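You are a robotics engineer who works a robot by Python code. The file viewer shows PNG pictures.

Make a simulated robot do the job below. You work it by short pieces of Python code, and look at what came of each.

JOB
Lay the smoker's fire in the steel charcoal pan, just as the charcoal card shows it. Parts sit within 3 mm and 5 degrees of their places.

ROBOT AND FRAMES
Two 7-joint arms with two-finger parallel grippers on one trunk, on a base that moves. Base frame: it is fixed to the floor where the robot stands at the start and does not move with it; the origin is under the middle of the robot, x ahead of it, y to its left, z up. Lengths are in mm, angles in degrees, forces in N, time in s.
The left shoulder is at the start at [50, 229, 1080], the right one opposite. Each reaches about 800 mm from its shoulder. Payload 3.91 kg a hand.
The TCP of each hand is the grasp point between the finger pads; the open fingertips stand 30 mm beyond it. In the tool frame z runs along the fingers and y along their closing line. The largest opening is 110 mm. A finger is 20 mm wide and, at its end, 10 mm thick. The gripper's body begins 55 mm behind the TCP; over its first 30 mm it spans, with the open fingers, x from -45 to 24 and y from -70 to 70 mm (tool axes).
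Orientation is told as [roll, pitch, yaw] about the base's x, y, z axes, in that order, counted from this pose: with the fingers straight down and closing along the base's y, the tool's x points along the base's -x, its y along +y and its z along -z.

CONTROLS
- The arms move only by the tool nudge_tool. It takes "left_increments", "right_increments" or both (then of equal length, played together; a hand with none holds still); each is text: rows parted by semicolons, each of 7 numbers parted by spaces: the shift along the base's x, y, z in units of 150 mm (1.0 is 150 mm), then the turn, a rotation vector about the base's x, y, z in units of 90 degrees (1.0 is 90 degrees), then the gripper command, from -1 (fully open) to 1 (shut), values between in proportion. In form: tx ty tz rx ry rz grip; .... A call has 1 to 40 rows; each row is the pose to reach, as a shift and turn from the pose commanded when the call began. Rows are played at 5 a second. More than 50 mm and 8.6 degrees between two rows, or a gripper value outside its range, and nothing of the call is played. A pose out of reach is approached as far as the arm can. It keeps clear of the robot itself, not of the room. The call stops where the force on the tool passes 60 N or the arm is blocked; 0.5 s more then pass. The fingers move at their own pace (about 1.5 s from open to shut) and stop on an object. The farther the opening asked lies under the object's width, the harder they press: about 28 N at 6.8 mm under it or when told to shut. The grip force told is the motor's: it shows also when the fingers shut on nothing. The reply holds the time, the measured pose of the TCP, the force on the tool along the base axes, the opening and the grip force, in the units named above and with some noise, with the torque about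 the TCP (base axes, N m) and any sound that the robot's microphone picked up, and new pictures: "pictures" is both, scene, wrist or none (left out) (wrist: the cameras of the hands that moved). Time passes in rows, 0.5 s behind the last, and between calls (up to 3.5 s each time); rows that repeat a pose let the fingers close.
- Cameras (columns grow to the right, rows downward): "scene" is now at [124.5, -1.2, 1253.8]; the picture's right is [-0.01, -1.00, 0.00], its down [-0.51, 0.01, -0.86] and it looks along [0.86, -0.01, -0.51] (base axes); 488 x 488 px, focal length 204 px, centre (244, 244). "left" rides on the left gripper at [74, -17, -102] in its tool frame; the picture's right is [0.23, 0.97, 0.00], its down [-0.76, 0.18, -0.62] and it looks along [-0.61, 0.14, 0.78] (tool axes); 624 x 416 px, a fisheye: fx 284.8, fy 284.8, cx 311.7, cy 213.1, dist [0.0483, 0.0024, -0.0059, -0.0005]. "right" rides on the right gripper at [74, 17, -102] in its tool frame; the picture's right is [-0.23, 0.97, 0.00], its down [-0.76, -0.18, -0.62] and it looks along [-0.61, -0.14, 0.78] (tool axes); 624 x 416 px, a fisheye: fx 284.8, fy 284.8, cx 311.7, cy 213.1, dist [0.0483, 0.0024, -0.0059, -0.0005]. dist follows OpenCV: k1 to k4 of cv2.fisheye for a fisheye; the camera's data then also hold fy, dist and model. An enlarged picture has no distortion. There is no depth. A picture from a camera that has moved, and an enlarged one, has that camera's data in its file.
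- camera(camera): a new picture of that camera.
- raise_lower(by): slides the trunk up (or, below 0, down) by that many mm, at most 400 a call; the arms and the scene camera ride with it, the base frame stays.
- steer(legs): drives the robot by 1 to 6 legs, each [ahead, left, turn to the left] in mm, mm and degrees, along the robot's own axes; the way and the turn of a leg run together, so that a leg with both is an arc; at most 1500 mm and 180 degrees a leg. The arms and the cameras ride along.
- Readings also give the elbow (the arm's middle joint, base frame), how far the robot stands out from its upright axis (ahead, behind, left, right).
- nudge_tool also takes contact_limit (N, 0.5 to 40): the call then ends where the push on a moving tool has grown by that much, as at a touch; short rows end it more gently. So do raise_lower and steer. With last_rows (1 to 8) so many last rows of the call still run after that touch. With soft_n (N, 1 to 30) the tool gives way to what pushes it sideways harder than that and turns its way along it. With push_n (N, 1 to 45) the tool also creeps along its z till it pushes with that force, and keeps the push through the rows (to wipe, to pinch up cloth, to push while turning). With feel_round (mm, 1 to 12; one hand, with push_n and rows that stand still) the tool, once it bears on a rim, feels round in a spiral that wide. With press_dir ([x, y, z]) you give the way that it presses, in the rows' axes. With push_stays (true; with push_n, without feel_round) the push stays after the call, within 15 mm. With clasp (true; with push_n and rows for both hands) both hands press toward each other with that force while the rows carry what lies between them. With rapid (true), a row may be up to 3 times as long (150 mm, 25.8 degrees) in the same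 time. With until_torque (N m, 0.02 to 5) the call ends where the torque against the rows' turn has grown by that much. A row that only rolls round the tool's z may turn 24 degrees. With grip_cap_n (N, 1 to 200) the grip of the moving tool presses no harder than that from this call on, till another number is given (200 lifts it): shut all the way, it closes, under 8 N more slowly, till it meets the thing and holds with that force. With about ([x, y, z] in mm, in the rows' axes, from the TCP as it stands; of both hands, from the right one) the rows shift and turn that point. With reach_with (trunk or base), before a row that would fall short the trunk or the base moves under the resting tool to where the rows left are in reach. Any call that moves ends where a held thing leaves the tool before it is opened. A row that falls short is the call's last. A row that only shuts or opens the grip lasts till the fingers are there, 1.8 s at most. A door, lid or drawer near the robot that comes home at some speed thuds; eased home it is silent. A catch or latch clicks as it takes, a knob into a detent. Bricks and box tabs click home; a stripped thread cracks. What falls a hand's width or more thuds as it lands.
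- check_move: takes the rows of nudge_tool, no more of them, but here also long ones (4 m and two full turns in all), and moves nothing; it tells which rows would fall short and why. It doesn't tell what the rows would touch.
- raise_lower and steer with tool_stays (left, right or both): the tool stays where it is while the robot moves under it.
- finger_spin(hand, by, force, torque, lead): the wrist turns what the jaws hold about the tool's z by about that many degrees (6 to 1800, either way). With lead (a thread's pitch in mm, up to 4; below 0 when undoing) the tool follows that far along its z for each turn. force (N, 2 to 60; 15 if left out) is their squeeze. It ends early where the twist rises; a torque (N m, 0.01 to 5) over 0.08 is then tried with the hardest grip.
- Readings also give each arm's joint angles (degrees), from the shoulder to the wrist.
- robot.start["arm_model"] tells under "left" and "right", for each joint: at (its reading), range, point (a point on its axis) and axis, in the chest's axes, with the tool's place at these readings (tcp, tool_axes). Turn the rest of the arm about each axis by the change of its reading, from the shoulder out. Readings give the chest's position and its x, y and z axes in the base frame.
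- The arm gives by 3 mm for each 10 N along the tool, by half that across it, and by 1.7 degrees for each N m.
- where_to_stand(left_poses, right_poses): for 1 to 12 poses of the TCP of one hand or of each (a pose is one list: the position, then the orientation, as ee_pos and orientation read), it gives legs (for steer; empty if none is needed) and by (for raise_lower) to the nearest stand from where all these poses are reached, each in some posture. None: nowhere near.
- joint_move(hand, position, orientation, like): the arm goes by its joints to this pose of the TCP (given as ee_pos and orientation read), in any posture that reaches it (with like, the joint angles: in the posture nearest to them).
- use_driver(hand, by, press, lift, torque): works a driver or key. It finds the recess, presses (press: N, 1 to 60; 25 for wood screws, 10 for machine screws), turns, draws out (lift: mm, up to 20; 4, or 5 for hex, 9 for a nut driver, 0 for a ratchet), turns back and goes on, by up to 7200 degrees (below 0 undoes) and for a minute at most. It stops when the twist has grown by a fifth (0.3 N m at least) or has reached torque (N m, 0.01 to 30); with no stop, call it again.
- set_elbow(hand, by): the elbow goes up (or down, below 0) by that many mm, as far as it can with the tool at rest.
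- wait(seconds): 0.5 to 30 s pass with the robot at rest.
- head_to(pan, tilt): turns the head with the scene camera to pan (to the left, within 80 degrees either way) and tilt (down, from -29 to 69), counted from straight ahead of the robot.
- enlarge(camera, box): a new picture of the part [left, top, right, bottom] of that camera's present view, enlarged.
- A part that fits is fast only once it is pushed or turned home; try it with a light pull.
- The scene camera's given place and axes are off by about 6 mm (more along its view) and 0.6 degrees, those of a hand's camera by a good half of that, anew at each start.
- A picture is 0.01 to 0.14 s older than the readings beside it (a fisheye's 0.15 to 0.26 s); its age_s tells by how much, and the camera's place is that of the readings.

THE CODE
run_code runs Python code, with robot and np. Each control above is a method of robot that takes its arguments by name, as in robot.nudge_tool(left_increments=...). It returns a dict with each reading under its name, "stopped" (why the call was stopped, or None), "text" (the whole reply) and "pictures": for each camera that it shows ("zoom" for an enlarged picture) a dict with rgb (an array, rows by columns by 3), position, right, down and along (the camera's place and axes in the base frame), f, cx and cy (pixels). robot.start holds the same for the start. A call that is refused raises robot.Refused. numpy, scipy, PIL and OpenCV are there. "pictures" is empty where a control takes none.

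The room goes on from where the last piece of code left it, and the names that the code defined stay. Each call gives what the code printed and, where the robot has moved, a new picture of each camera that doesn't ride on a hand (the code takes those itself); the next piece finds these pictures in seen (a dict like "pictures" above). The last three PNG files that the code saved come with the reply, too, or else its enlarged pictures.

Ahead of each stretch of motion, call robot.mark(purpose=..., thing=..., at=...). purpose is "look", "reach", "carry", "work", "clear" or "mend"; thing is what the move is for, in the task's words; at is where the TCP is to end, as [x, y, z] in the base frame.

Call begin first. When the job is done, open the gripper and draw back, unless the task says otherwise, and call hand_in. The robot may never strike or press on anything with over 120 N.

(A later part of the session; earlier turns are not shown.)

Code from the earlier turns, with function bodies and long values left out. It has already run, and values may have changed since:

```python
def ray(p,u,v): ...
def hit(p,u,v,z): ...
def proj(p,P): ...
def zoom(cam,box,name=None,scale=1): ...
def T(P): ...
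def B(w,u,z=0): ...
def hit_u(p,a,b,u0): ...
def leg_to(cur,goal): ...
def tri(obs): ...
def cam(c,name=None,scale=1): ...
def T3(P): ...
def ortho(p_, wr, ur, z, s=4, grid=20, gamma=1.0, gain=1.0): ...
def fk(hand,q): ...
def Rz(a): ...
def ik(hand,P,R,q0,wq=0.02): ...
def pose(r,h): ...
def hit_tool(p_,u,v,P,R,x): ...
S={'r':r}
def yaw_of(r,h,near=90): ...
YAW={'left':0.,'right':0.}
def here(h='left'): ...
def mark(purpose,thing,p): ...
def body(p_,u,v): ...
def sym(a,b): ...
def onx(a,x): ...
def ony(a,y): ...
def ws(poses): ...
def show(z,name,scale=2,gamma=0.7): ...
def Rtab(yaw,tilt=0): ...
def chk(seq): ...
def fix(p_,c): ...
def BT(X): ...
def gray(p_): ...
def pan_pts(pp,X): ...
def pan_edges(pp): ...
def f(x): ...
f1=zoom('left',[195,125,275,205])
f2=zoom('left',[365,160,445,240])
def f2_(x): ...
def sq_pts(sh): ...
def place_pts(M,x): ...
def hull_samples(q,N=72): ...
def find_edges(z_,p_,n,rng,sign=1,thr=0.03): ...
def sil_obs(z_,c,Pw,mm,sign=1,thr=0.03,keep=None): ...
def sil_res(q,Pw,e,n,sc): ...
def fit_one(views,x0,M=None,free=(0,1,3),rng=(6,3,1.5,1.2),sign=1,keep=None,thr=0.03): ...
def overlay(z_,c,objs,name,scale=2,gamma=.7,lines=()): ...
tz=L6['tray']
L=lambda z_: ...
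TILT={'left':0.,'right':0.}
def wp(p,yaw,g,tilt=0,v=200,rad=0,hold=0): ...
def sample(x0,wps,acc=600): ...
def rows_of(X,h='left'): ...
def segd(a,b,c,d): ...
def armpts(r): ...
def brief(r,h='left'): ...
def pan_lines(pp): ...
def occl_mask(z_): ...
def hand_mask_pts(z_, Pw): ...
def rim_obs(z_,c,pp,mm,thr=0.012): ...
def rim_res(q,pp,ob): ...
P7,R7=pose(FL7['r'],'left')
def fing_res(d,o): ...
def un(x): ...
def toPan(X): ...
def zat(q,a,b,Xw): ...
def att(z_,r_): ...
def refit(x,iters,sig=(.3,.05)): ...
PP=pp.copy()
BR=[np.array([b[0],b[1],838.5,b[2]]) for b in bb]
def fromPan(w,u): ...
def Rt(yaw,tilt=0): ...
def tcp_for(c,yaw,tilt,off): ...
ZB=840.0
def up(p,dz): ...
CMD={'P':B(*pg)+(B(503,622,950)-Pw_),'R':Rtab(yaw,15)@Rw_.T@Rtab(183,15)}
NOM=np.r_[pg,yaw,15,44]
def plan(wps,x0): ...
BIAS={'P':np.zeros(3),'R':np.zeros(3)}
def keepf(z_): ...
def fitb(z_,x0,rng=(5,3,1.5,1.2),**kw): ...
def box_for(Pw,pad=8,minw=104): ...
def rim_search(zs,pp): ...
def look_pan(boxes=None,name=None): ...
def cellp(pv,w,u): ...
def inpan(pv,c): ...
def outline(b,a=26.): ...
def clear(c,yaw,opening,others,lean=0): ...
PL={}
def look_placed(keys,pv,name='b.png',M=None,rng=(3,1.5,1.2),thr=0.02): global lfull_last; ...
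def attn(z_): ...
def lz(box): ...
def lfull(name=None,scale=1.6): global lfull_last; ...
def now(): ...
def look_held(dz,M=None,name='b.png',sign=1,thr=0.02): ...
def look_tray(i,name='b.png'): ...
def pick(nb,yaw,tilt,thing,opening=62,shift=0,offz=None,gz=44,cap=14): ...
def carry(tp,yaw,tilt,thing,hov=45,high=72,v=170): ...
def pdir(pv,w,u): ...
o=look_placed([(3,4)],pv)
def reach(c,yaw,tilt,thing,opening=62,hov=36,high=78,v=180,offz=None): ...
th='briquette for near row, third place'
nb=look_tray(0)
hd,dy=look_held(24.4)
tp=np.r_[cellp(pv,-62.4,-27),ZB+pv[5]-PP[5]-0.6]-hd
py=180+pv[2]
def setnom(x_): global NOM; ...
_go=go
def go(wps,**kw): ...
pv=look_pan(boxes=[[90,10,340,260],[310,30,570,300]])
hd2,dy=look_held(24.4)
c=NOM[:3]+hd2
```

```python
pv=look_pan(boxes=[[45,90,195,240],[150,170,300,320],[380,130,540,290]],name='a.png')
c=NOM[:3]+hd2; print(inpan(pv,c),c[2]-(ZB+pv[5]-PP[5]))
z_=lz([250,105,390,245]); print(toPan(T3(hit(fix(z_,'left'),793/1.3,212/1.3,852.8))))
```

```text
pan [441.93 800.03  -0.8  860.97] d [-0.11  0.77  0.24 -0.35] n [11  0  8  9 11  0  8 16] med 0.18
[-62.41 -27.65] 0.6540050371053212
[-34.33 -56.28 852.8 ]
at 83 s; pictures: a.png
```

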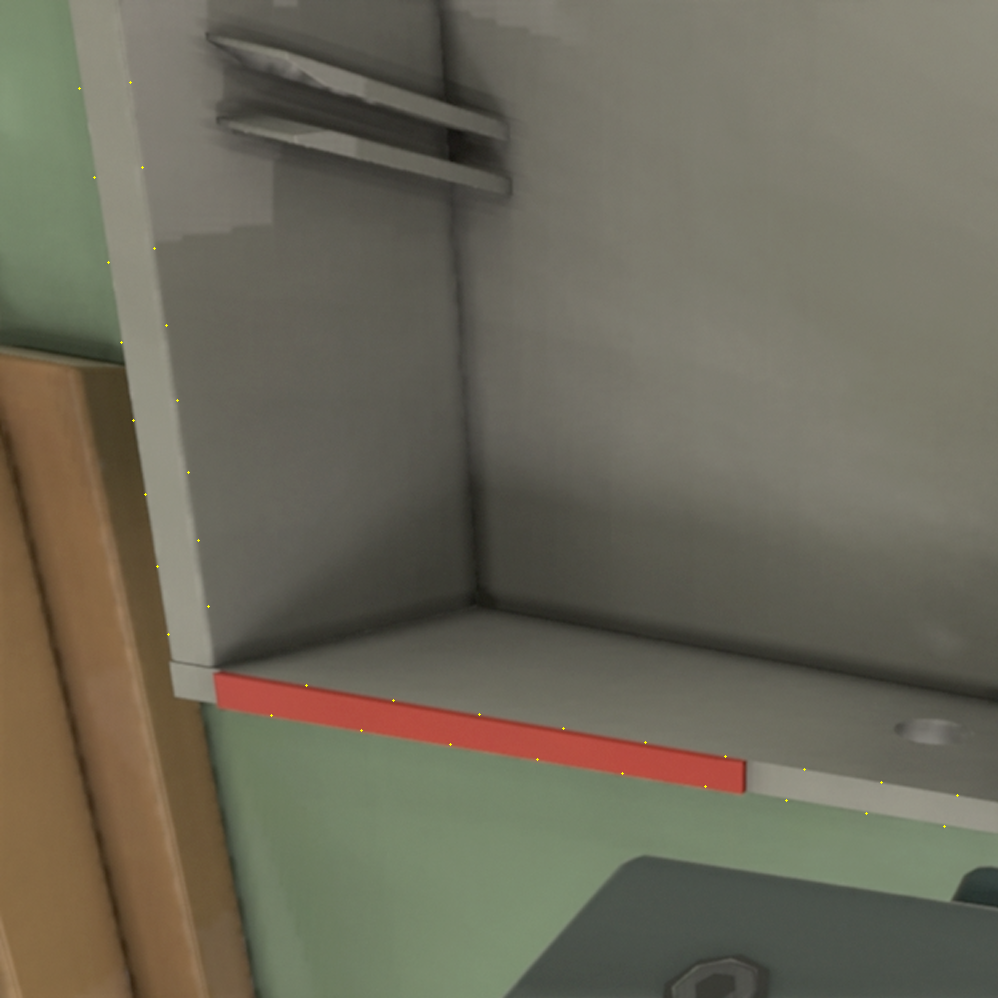

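```python
PL[1,3]=np.array([-62.4,-27.4,0.])
_look_pan=look_pan
def look_pan(boxes=None,name=None):
    if boxes is None:
        lfull(); Pw=np.concatenate(pan_lines(PP)[4:]); q=fix(lfull_last,'left'); uv=proj(q,Pw)
        ok=(uv[:,0]>25)&(uv[:,0]<600)&(uv[:,1]>8)&~hand_mask_pts(lfull_last,Pw); uv=uv[ok]; boxes=[]
        while len(uv)>3 and len(boxes)<6:
            cs=np.clip(uv,[75,75],[549,341]); ins=(abs(uv[None]-cs[:,None]).max(2)<68); i=ins.sum(1).argmax()
            if ins[i].sum()<3: break
            boxes.append([cs[i,0]-75,cs[i,1]-75,cs[i,0]+75,cs[i,1]+75]); uv=uv[~ins[i]]
    return _look_pan(boxes,name)
def box_pts(a,b,c): return np.array([[sx*a,sy*b,sz*c] for sx in(-1,1) for sy in(-1,1) for sz in(-1,1)],float)
for hh in (13,14,15,16):
  for aa in (22,23,24):
    o=fit_one([(tz,'left'),],[263,452,822.6+hh,0],M=box_pts(aa,aa,hh),sign=-1,rng=(5,3,1.5)); print(hh,aa,o)
```

```text
13 22 (array([262.01, 451.14, 835.6 ,  -4.47]), 27, np.float64(0.3878830270418544))
13 23 (array([261.89, 450.9 , 835.6 ,   0.1 ]), 69, np.float64(0.242863774801544))
13 24 (array([263.09, 451.88, 835.6 ,  -0.01]), 27, np.float64(0.22855588682775446))
14 22 (array([261.88, 450.99, 836.6 ,  -3.67]), 31, np.float64(0.4213893986155498))
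14 23 (array([261.77, 450.82, 836.6 ,   0.1 ]), 69, np.float64(0.35844705928384585))
14 24 (array([263.65, 452.42, 836.6 ,  -1.18]), 32, np.float64(0.20119309381723002))
15 22 (array([261.6 , 450.71, 837.6 ,  -1.24]), 57, np.float64(0.20904518119267118))
15 23 (array([261.61, 450.72, 837.6 ,   0.11]), 67, np.float64(0.4269012545997881))
15 24 (array([263.38, 452.13, 837.6 ,   0.52]), 33, np.float64(0.26843635455016723))
16 22 (array([261.4 , 450.58, 838.6 ,   1.38]), 58, np.float64(0.1545781589026695))
16 23 (array([261.53, 450.62, 838.6 ,   0.12]), 65, np.float64(0.6076249672538254))
16 24 (array([263.95, 452.71, 838.6 ,  -1.94]), 33, np.float64(0.2274611162112648))
at 83 s; pictures: none, as the robot has not moved
```

```python
p0=NOM[:3].copy()
mark('clear',th,up(p0,36))
go([wp(p0,py,60,20,hold=1),wp(up(p0,30),py,62,20,v=50)])
pv=look_pan(); o=look_placed([(1,3)],pv,name='c.png'); PL[1,3]=o[1,3]
LT=np.array([261.8,450.9,838.5,0.1]); th='lighter'
reach(LT,180,0,th,opening=60,hov=38,high=90)
lfull('a.png'); zL=lz([245,90,395,240]); overlay(zL,'left',[place_pts(box_pts(23,23,14),[*LT[:2],836.6,0.1])],'b.png',1.5)
```

```text
6 rows, aim [370.2 773.4 894.7 179.1  20.   62. ]
t 84.6 stop None | tcp [370.1 772.5 894.4] oerr [-0.   -0.2  -0.35] F [0.4, -0.3, 0.5] grip 61.6 0.1 | elb [ 173.  898. 1312.] card 219 147 q [  62.  112. -116.  101. -122.   28.   78.] cz 1273.9
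pan [442.09 799.55  -1.02 860.54] d [ 0.05  0.3   0.02 -0.79] n [29 16 46 13 29 18 46 16] med 0.16
(1, 3) at [-62.71 -27.63  -0.44] err [-1.71 -0.63] 68 0.13
16 rows, aim [261.8 450.9 900.9 180.    0.   60. ]
t 88.2 stop None | tcp [262.3 450.2 901.7] oerr [-0.2 -0.3 -0.3] F [1.2, -0.5, 0.7] grip 60.7 0.0 | elb [ 252.  725. 1220.] card 156 123 q [  64.   72.  -92.   96. -102.   65.   92.] cz 1272.9
at 88 s; pictures: scene, c.png, a.png, b.png
```

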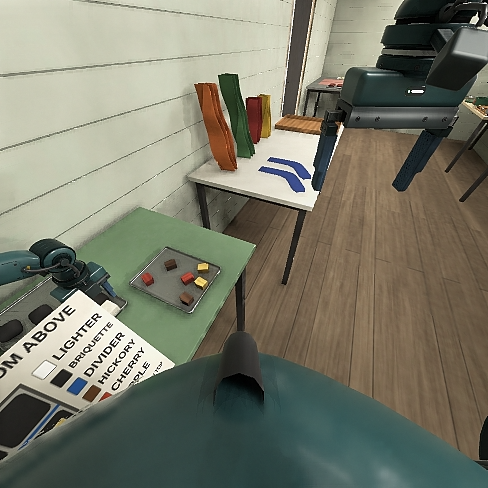

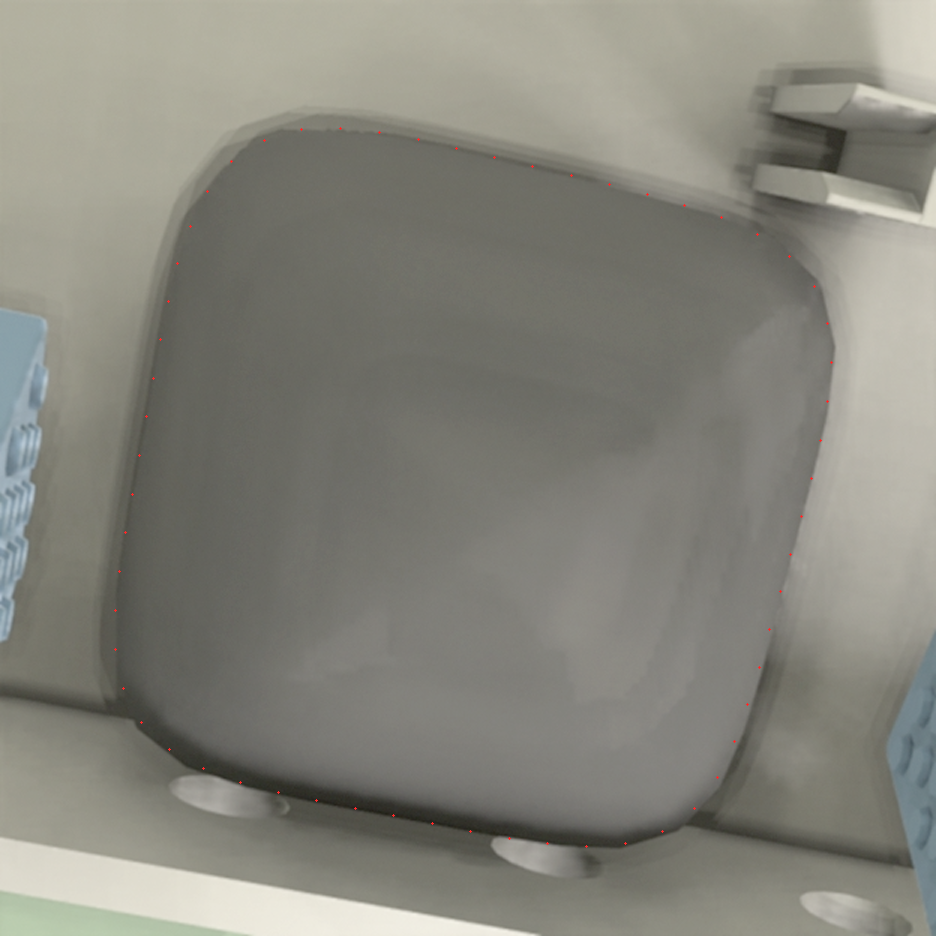

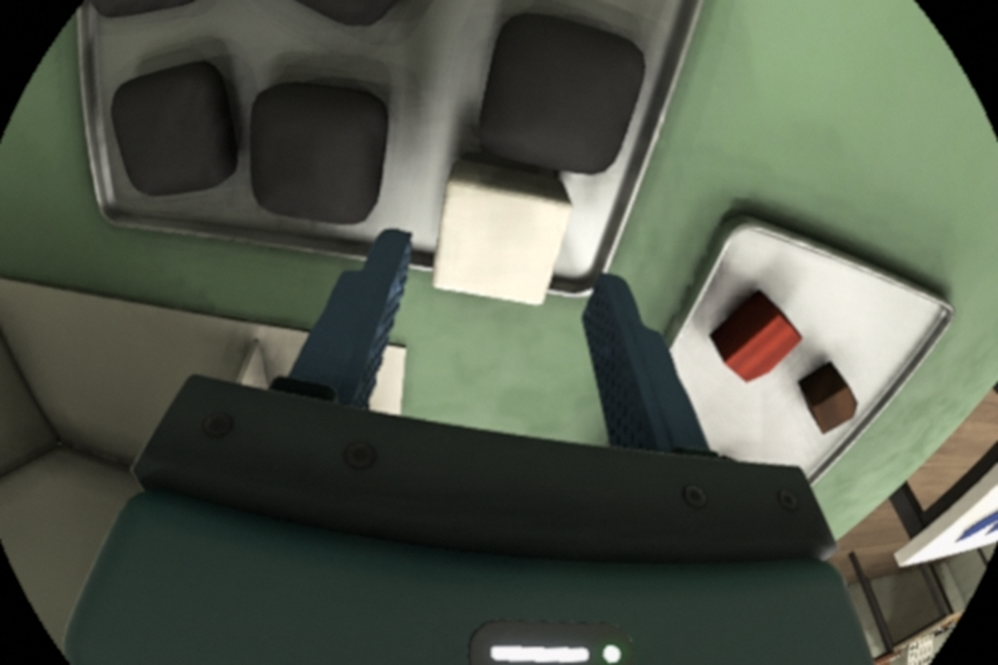

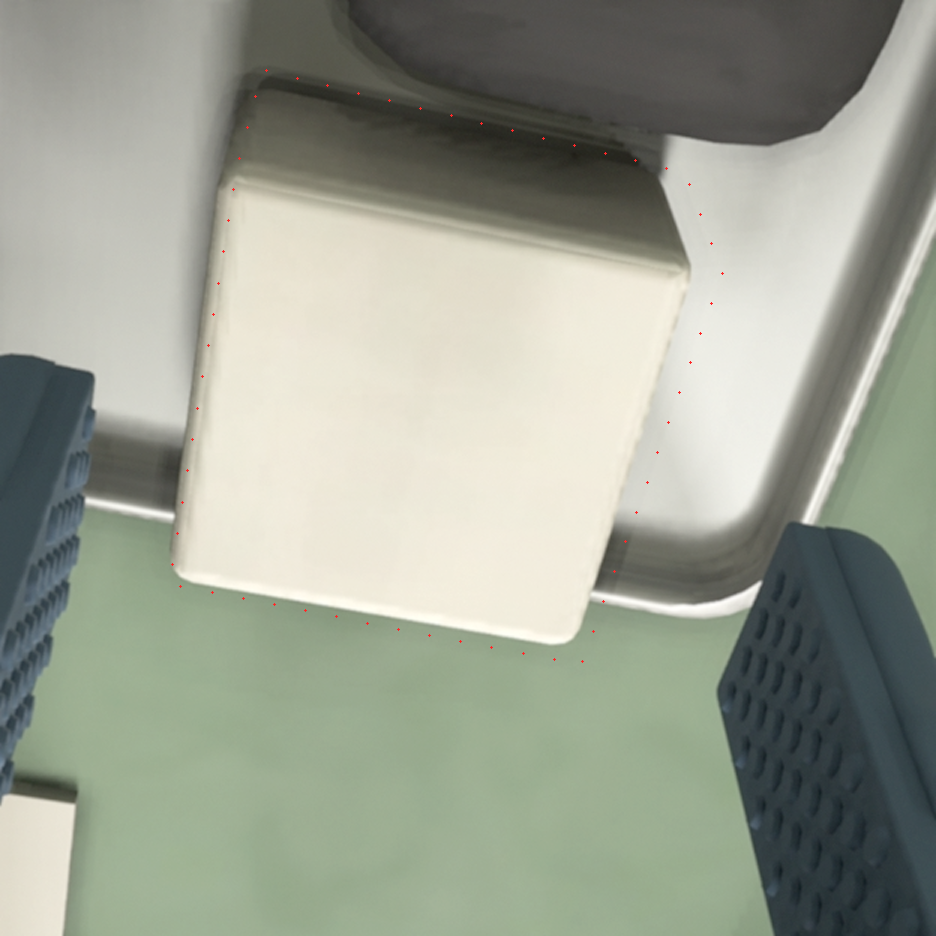

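```python
q=fix(zL,'left'); q6t=fix(tz,'left'); pts=[]
for a,b in (((218,180),(1015,587)),((693,268),(1052,430)),((570,650),(1181,496)),((166,575),(1137,649))):
    X,e=tri([(q,a[0]/1.5,a[1]/1.5),(q6t,b[0]/2,b[1]/2)]); pts.append(T3(X)); print(T3(X),e)
for z_ in (844,846,848):
    c=np.array([T3(hit(q,a/1.5,b/1.5,z_)) for a,b in ((218,180),(693,268),(570,650),(166,575))]); print(z_,c.mean(0),np.linalg.norm(c-np.roll(c,1,0),axis=1),np.degrees(np.arctan2(*(c[0]+c[1]-c[2]-c[3])[[1,0]])))
print(T3(hit(q,645/1.5,160/1.5,822.6)),T3(hit(q,258/1.5,85/1.5,822.6)))
```

```text
[283.53 474.23 852.89] [1.2 1.2]
[283.93 428.88 846.91] [1.1 1.1]
[238.52 427.71 846.91] [1. 1.]
[238.24 474.02 848.11] [0.4 0.4]
844 [258.61 451.83 844.  ] [44.65 46.68 46.14 46.65] 1.5597973402146836
846 [259.6  452.05 846.  ] [44.09 46.08 45.55 46.06] 1.5597973402148229
848 [260.6  452.27 848.  ] [43.52 45.49 44.97 45.46] 1.5597973402147092
[285.12 432.59 822.6 ] [283.17 474.14 822.6 ]
at 88 s; pictures: none, as the robot has not moved
```

```python
pg=pick([260.3,452.2,841.5],181,0,th,opening=60,gz=40,cap=10)
assert 42<S['r']['left_grip_width']<48
LZ=pg[2]-822.6      # TCP over the lighter's bottom
py=180+PP[2]; tp=np.r_[fromPan(-61,70.5),824.1+LZ]
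carry(tp,py,0,th,hov=48,high=78)
lfull('a.png'); pv=look_pan(); zL=lz([245,105,395,255]); show(zL,'b.png',1.5,1.0)
```

```text
11 rows, aim [260.3 452.2 865.9 181.    0.   40. ]
t 91.8 stop None | tcp [260.2 451.  867.5] oerr [-0.4   0.09 -0.3 ] F [0.0, 0.4, 0.1] grip 45.5 8.4 | elb [ 249.  711. 1207.] card 146 119 q [  61.   69.  -93.   92. -103.   60.   92.] cz 1272.8
20 rows, aim [382.3 870.8 915.4 179.    0.   40. ]
t 96.3 stop None | tcp [382.  871.1 915.5] oerr [ 0.09 -0.3  -0.37] F [0.1, 0.4, -0.8] grip 45.5 8.4 | elb [ 160.  916. 1307.] card 218 186 q [  70.  114. -119.   78.  -66.   46.   15.] cz 1277.1
pan [442.69 799.57  -0.83 860.03] d [ 0.65  0.31  0.2  -1.3 ] n [11 20 24 20 21 23 17 21] med 0.16
at 96 s; pictures: scene, a.png, b.png
```

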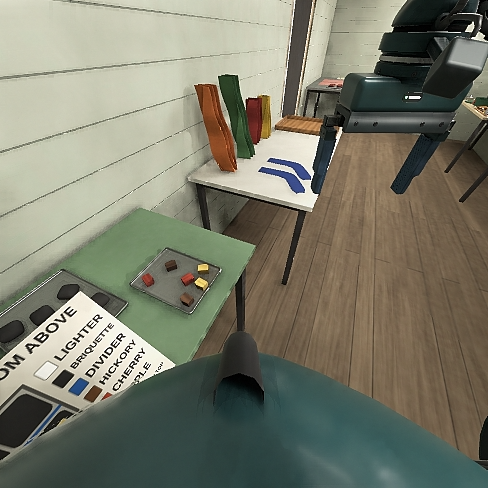

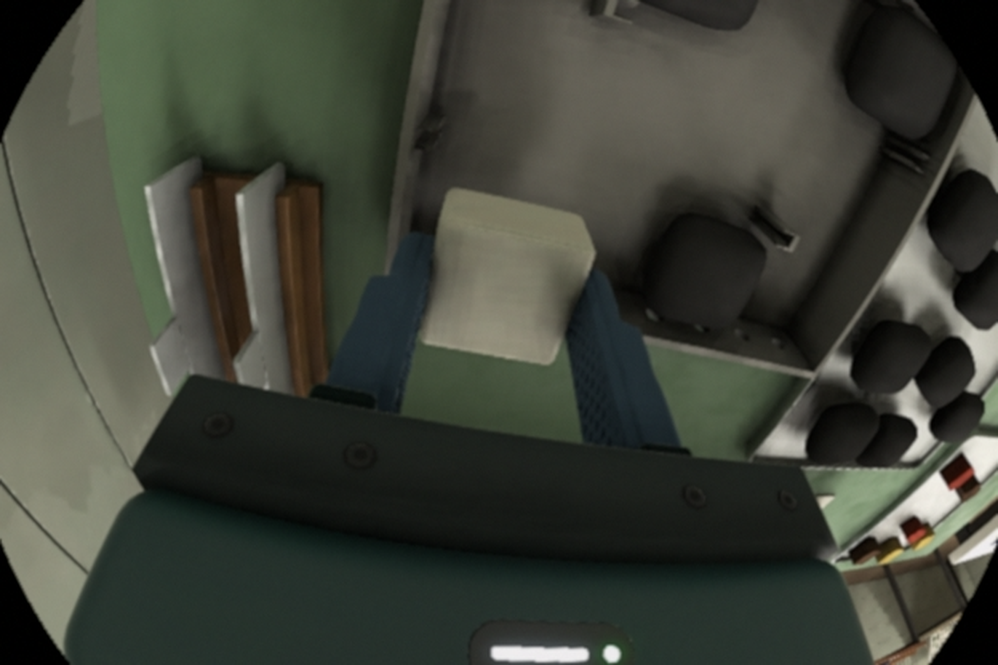

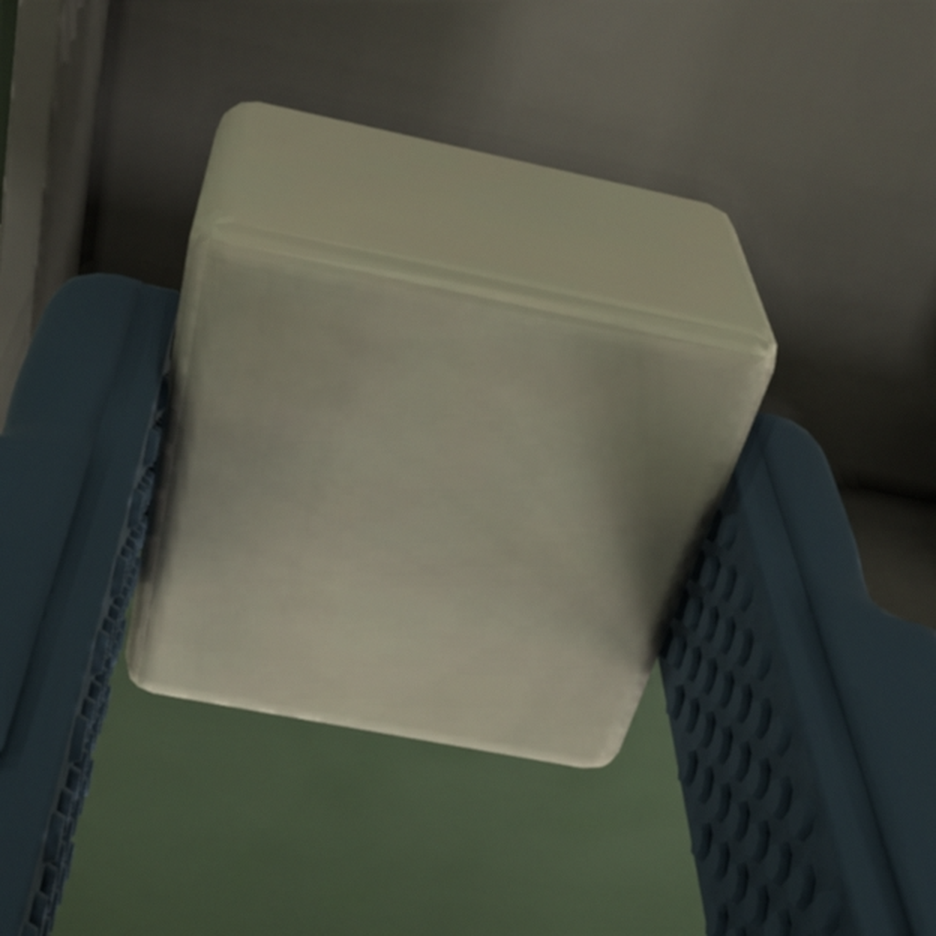

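```python
def rbox(a,b,c,r_):
    d=np.array([[np.cos(p_)*np.cos(t),np.cos(p_)*np.sin(t),np.sin(p_)] for t in np.linspace(0,2*np.pi,17)[:-1] for p_ in np.linspace(-np.pi/2,np.pi/2,9)])
    return (box_pts(a-r_,b-r_,c-r_)[:,None]+r_*d[None]).reshape(-1,3)
ML=rbox(23,23,12,1.6)
o=fitb(zL,[*NOM[:2],NOM[2]-LZ+12,NOM[3]],M=ML,sign=-1,free=(0,1,2,3),rng=(3,2,1.2,1.2)); print(o,o[0][:3]-NOM[:3],-LZ+12)
o2=fitb(zL,[*NOM[:2],NOM[2]-LZ+12,NOM[3]],M=ML,sign=-1,rng=(3,2,1.2,1.2)); print(o2,o2[0][:3]-NOM[:3])
overlay(zL,'left',[place_pts(ML,o[0])],'b.png',1.5,1.)
RK1=lz([75,90,225,240])
```

```text
(array([380.97, 869.5 , 884.91, 185.02]), 43, np.float64(0.2508556153752001)) [ -1.35  -1.35 -30.53] -31.340000000000032
(array([379.91, 870.12, 884.1 , 182.51]), 47, np.float64(0.23562505837928305)) [ -2.42  -0.73 -31.34]
at 96 s; pictures: b.png
```

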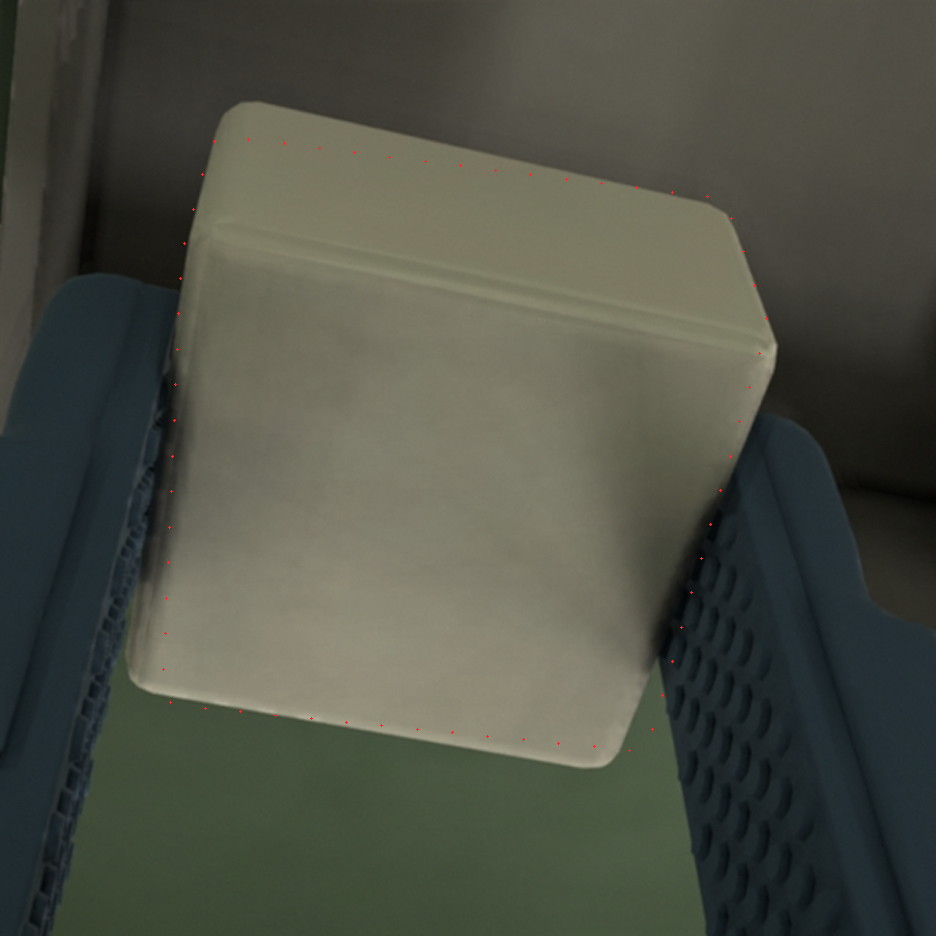

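```python
q=fix(zL,'left')
for dz in (17,18,19,20,21):
    c=np.array([T3(hit(q,a/1.5,b/1.5,NOM[2]-dz)) for a,b in ((190,226),(780,346),(612,776),(122,688))]); print(dz,c.mean(0)-NOM[:3],np.linalg.norm(c-np.roll(c,1,0),axis=1),np.degrees(np.arctan2(*(c[0]+c[1]-c[2]-c[3])[[1,0]]))+180-NOM[3])
for dz in (41,43,45): print(dz,T3(hit(q,490/1.5,153/1.5,NOM[2]-dz))-NOM[:3])
best=[]
for aa in (23,23.5,24):
  for hh in (12,13,14):
    o=fitb(zL,[NOM[0]-1.,NOM[1],NOM[2]-LZ+hh,NOM[3]],M=rbox(aa,23,hh,1.6),sign=-1,free=(0,1,2),rng=(3,2,1.2)); print(aa,hh,o[0][:3]-NOM[:3],o[1:])
```

```text
17 [ -0.7    0.06 -17.  ] [44.97 45.9  45.72 46.21] 0.838630744591029
18 [ -1.35  -0.09 -18.  ] [45.35 46.29 46.11 46.61] 0.8386307445909438
19 [ -2.    -0.23 -19.  ] [45.74 46.68 46.5  47.  ] 0.8386307445908585
20 [ -2.65  -0.38 -20.  ] [46.12 47.07 46.89 47.4 ] 0.8386307445909722
21 [ -3.29  -0.52 -21.  ] [46.51 47.46 47.28 47.79] 0.8386307445909722
41 [ 23.2   -0.34 -41.  ]
43 [ 22.46  -0.58 -43.  ]
45 [ 21.73  -0.83 -45.  ]
23 12 [  1.45   0.36 -26.23] (51, np.float64(0.2151737985217292))
23 13 [  0.39   0.21 -28.29] (55, np.float64(0.09142836006533278))
23 14 [ -0.58   0.12 -30.33] (58, np.float64(0.15394887835253734))
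23.5 12 [  0.49   0.14 -27.76] (55, np.float64(0.11624650106806844))
23.5 13 [ -0.6    0.01 -29.89] (58, np.float64(0.12089394436890087))
23.5 14 [ -1.72  -0.4  -32.18] (63, np.float64(0.16960669788147098))
24 12 [ -0.59   0.09 -29.48] (61, np.float64(0.11838353003721885))
24 13 [ -1.84  -0.69 -31.9 ] (62, np.float64(0.17990038231614253))
24 14 [ -2.88  -0.93 -34.03] (62, np.float64(0.20988685026614956))
at 96 s; pictures: none, as the robot has not moved
```

```python
tp=np.r_[cellp(pv,-61,70.5)+[1.1,0],824.1+pv[5]-PP[5]+44.3]; py=180+pv[2]
mark('carry',th,tp)
t2=up(tp,29)+pdir(pv,-1,9.8)
go([wp(up(tp,40),py,40,0,v=25,rad=4),wp(tp,py,40,0,v=25,hold=1),wp(tp,py,51,0,hold=1),wp(up(tp,29),py,51,0,v=25),wp(t2,py,73,0,v=25,hold=1)],contact_limit=6)
lfull('a.png'); pv=look_pan(); zL=lz([255,95,405,245]); ML=rbox(23,23,13,1.6)
overlay(zL,'left',[place_pts(ML,[*cellp(pv,-61,70.5),837.1+pv[5]-PP[5],pv[2]])],'b.png',1.5,1.)
```

```text
22 rows, aim [383.  880.8 896.1 179.2   0.   73. ]
t 101.1 stop None | tcp [384.1 880.1 896.9] oerr [-0.1   0.1   0.03] F [0.9, -0.4, -0.4] grip 72.3 0.1 | elb [ 171.  911. 1292.] card 206 179 q [  74.  112. -126.   74.  -63.   44.   12.] cz 1277.3
pan [441.72 799.87  -0.86 860.33] d [-0.32  0.62  0.17 -1.  ] n [11  0 20 14 18  0 17 19] med 0.11
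at 101 s; pictures: scene, a.png, b.png
```

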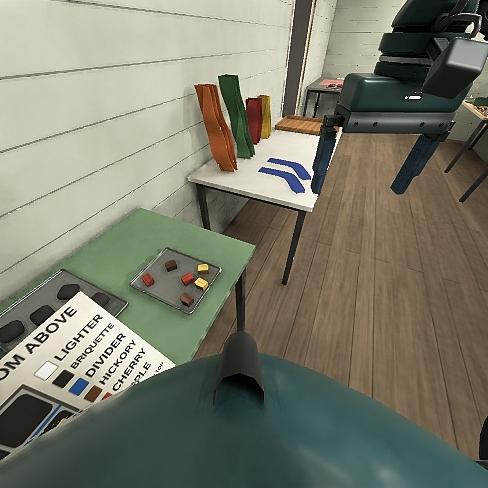

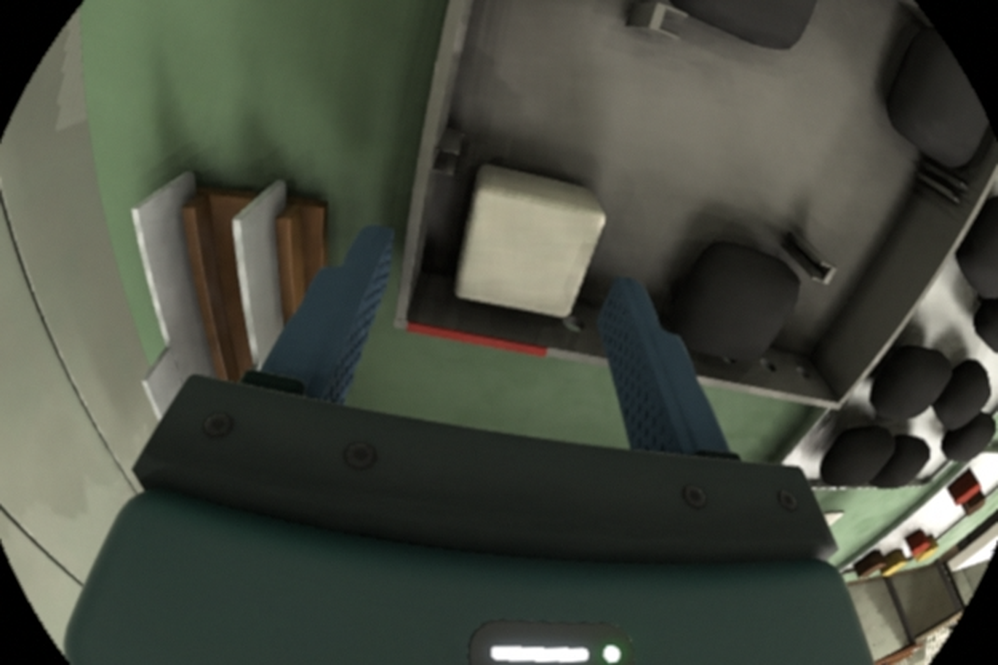

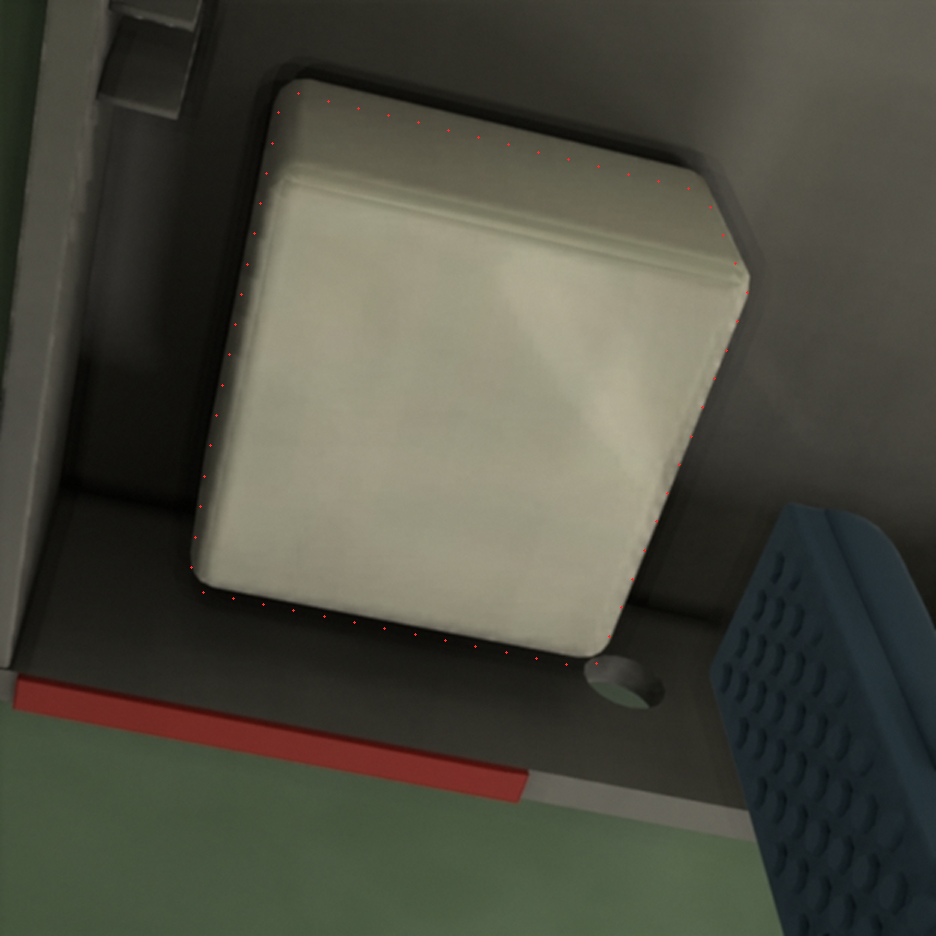

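```python
zt=tp[2]+pv[5]-860.03-1.0
pa=np.r_[cellp(pv,-59.8,80.2),zt]; pb=np.r_[cellp(pv,-61.2,94.3),zt]
mark('work',th,pb)
go([wp(pa,py,73,0,v=25,rad=2),wp(pb,py,73,0,v=20,hold=1),wp(pb+pdir(pv,0,-3),py,73,0,v=25,rad=2),wp(up(pb,33)+pdir(pv,0,-4),py,73,0,v=25)],contact_limit=4)
lfull('a.png'); pv=look_pan(); zL=lz([255,95,405,245])
o=fitb(zL,[*cellp(pv,-60.5,81),837.1+pv[5]-PP[5],pv[2]],M=ML,sign=-1,rng=(2,1.2,1.2)); print(inpan(pv,o[0]),o[0][3]-pv[2],o[1:])
overlay(zL,'left',[place_pts(ML,o[0])],'b.png',1.5,1.)
PL[1,1]=np.r_[inpan(pv,o[0]),o[0][3]-pv[2]]
left_=[3,4,5,6,7,8,9,10]
for i in left_:
    oth=[BR[j] for j in left_ if j!=i]
    print(i,BR[i],np.array([clear(BR[i],BR[i][3]+k,52,oth) for k in (0,90)]).ravel())
```

```text
19 rows, aim [381.9 891.1 899.4 179.2   0.   73. ]
t 105.4 stop None | tcp [381.6 891.  899.3] oerr [-0.1   0.    0.13] F [-0.3, 0.2, -0.1] grip 72.3 0.0 | elb [ 165.  914. 1297.] card 210 179 q [  74.  113. -126.   73.  -62.   45.   10.] cz 1277.0
pan [442.02 798.31  -0.94 860.54] d [-0.02 -0.95  0.1  -0.79] n [11  0 20 14 17  0 22 23] med 0.08
[-60.13  81.81] -0.9020854614501694 (69, np.float64(0.06686766755280216))
3 [437.98 460.73 838.5  -57.22] [35.5 54.6 23.7 76.9]
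4 [429.06 546.29 838.5   -7.54] [10.6 18.7  5.7 34.5]
5 [459.67 614.39 838.5  -13.93] [72.4 10.4 38.5 43.3]
6 [359.13 524.02 838.5  -22.44] [16.7 24.  14.7 10.8]
7 [358.21 603.51 838.5    6.22] [43.4 12.7 12.1 29.9]
8 [319.57 442.86 838.5    1.14] [23.6 84.1 46.9 41.8]
9 [281.32 525.18 838.5   -0.22] [-0.4 23.9 29.7 11.9]
10 [284.72 589.01 838.5   12.32] [42.3  0.6 23.4 12. ]
at 105 s; pictures: scene, a.png, b.png
```

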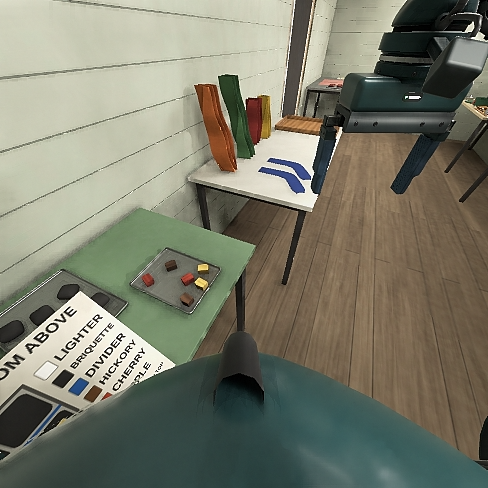

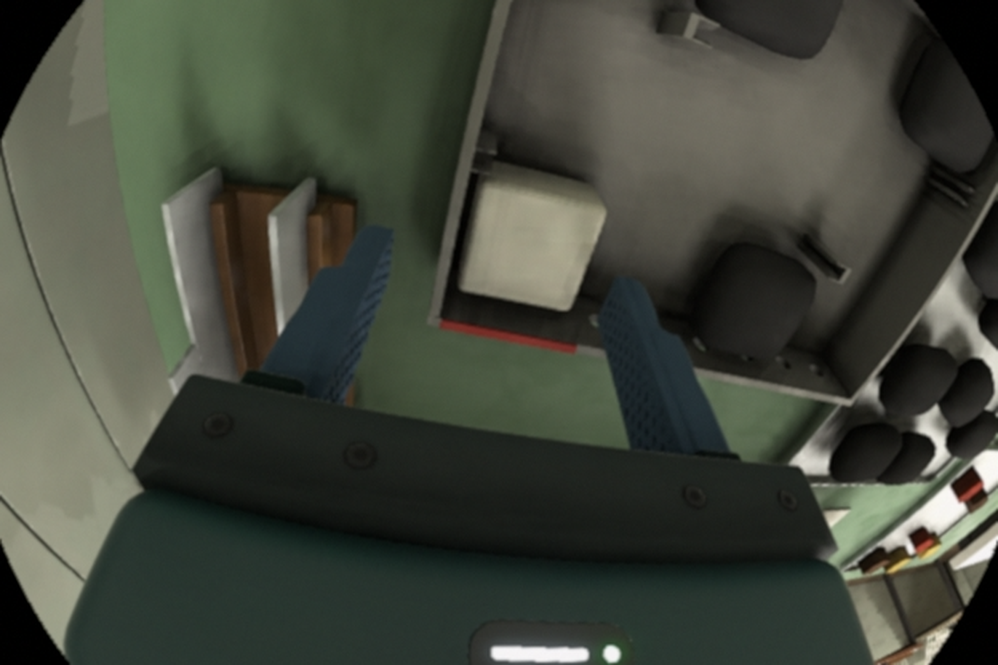

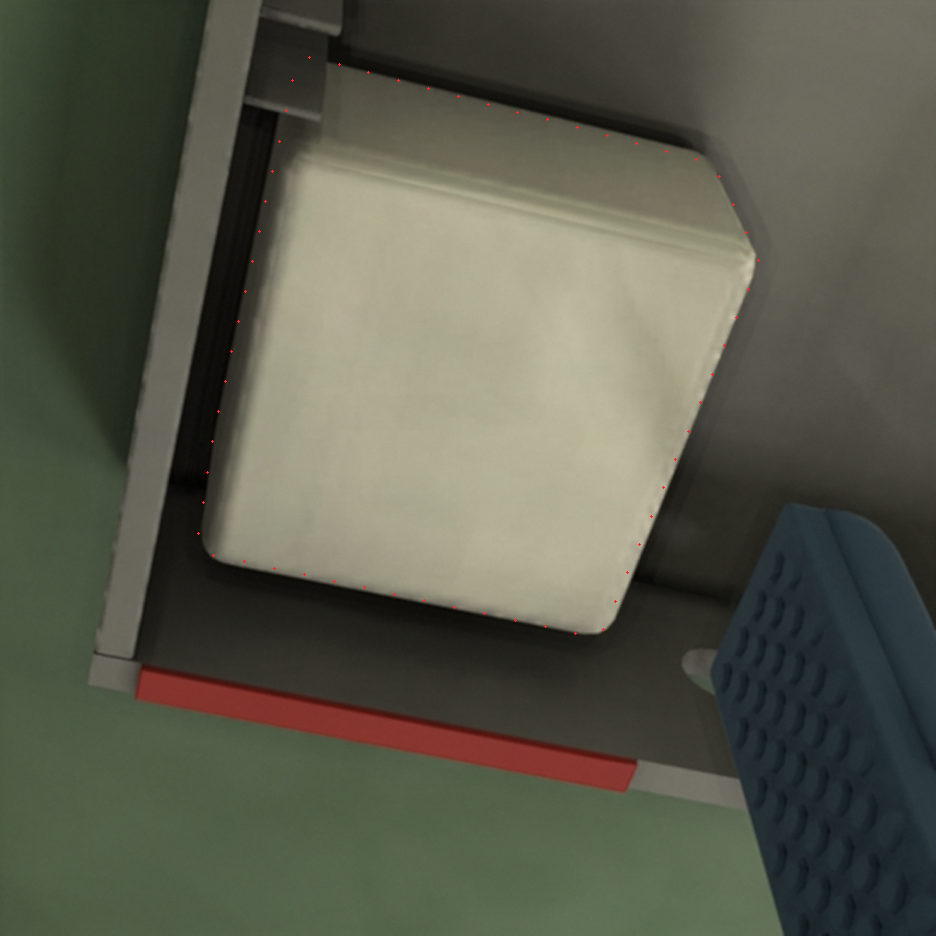

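```python
for z_,a,b in ((f2,745,603),(f2,615,545),(f2,470,255),(f1,8,484),(f1,158,481),(f1,335,212)):
    print(hit_tool(fix(z_,'left'),a/1.5,b/1.5,P7,R7,9.5))
th='briquette for far row, third place'
OZ=26.3
b=BR[3]; yaw=180+b[3]; pg=tcp_for(b[:3],yaw,0,[0,0,OZ]); p0=NOM[:3].copy()
mark('reach',th,pg)
go([wp([p0[0],p0[1],960],py,73,0,v=110,rad=40),wp(up(pg,96),yaw,66,0,v=180)])
r=robot.raise_lower(by=-60); S['r']=r; x_=NOM.copy(); x_[2]-=60; setnom(x_); brief(r)
lfull('a.png'); nb=look_tray(3)
```

```text
[ 9.5  55.14  1.75]
[ 9.5  49.8   4.31]
[ 9.5  49.87 28.52]
[  9.5  -54.73   0.8 ]
[  9.5  -49.88   3.1 ]
[  9.5  -49.67  28.36]
16 rows, aim [438.  460.7 960.8 122.8   0.   66. ]
t 108.9 stop None | tcp [439.6 459.8 961.5] oerr [ 0.01  0.36 -0.38] F [0.1, 0.5, -0.4] grip 67.9 0.1 | elb [ 254.  683. 1228.] card 163 189 q [ 70.  65. -84.  54. -89.  76.  -4.] cz 1276.3
t 110.3 stop None | tcp [439.4 458.9 899.9] oerr [ 0.01  0.36 -0.38] F [0.8, -0.6, -0.4] grip 67.8 0.1 | elb [ 255.  680. 1171.] card 106 150 q [ 71.  65. -86.  55. -88.  75.  -4.] cz 1216.5
tray 3 [437.   461.53 838.5  -56.78] d [-0.98  0.8   0.    0.44] 72 0.1
at 110 s; pictures: scene, a.png, b.png
```

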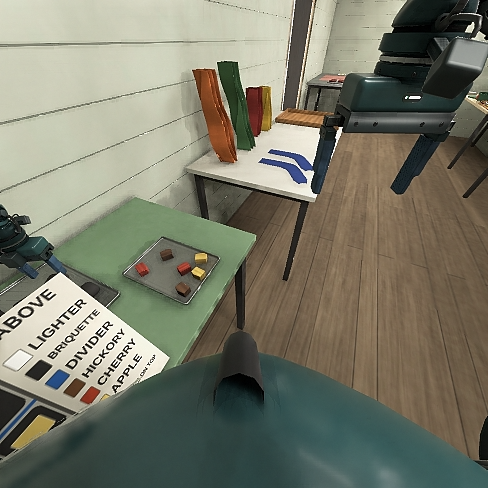

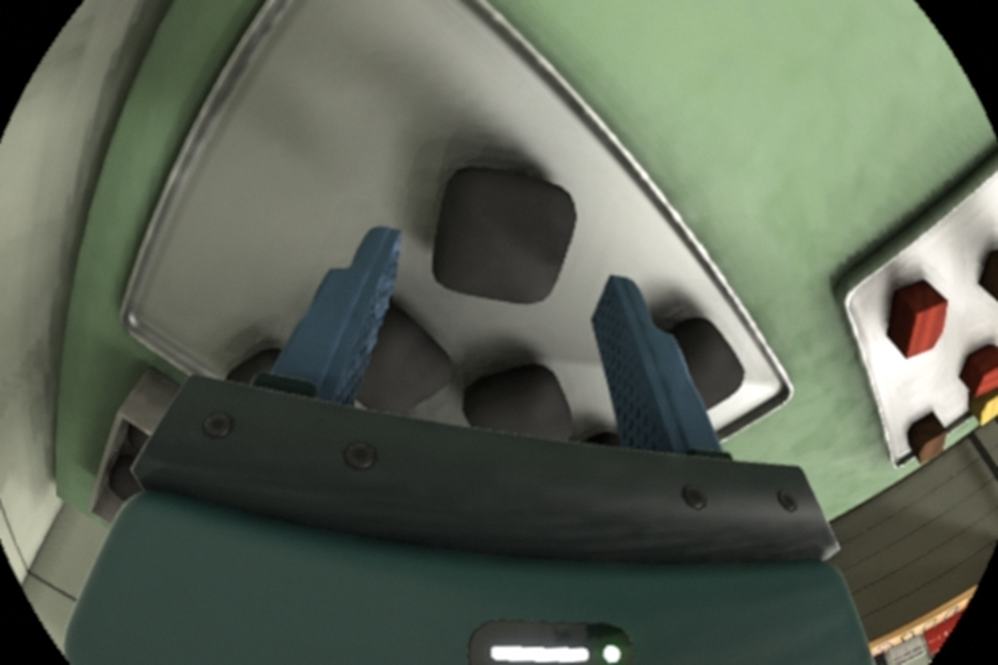

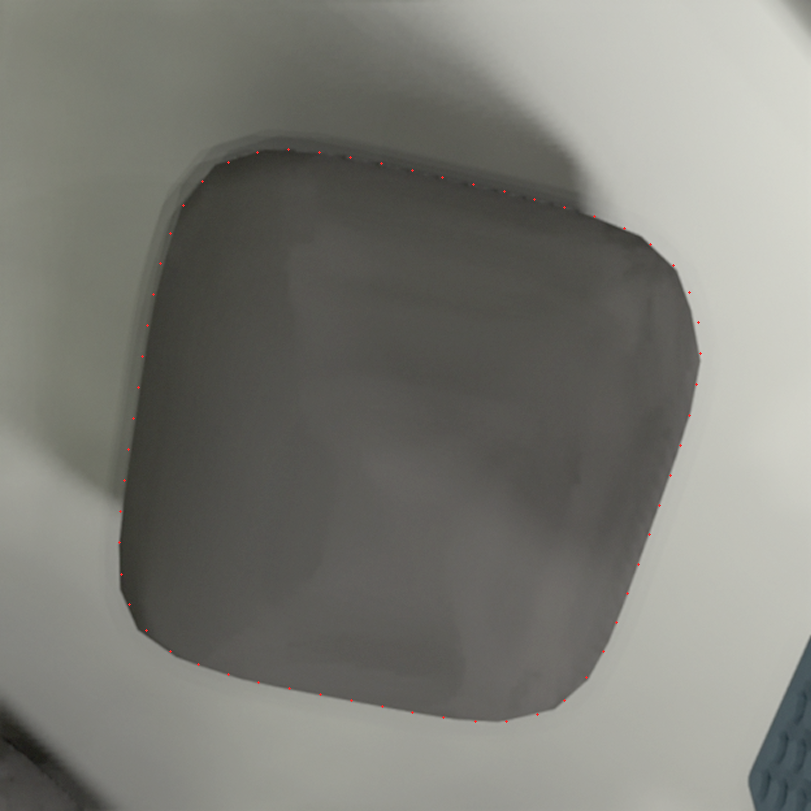

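```python
pick(nb,180+nb[3],0,th,opening=66,offz=OZ)
assert 48<S['r']['left_grip_width']<53
py=90+PP[2]; tp=tcp_for([*fromPan(50,-26.7),ZB],py,0,[0,0,OZ])
carry(tp,py,0,th)
lfull('a.png'); pv=look_pan(); hd,dy=look_held(OZ)
o=look_placed([(3,2)],pv,name='c.png')
```

```text
11 rows, aim [437.  461.5 864.8 123.2   0.   44. ]
t 113.6 stop None | tcp [437.3 461.5 865.5] oerr [-0.14  0.39 -0.12] F [0.7, -0.6, 0.3] grip 50.2 11.7 | elb [ 251.  673. 1156.] card 96 138 q [ 67.  62. -86.  51. -87.  71.  -5.] cz 1216.4
16 rows, aim [491.6 771.7 911.3  89.    0.   44. ]
t 117.3 stop None | tcp [492.6 769.7 912.3] oerr [ 0.1  -0.2  -0.17] F [0.9, -0.3, -0.4] grip 50.2 11.6 | elb [ 223.  838. 1217.] card 133 163 q [ 61.  96. -94.  54. -67.  66. -74.] cz 1211.5
pan [442.04 799.4   -1.19 859.76] d [ 0.    0.14 -0.16 -1.57] n [31 15  0 23 33 12  0 22] med 0.14
held: centre-tcp [ -0.01   0.94 -26.3 ] dyaw 0.1 54 0.16
(3, 2) at [62.39 28.26  0.8 ] err [1.39 1.26] 19 0.03
at 117 s; pictures: scene, a.png, b.png, c.png
```

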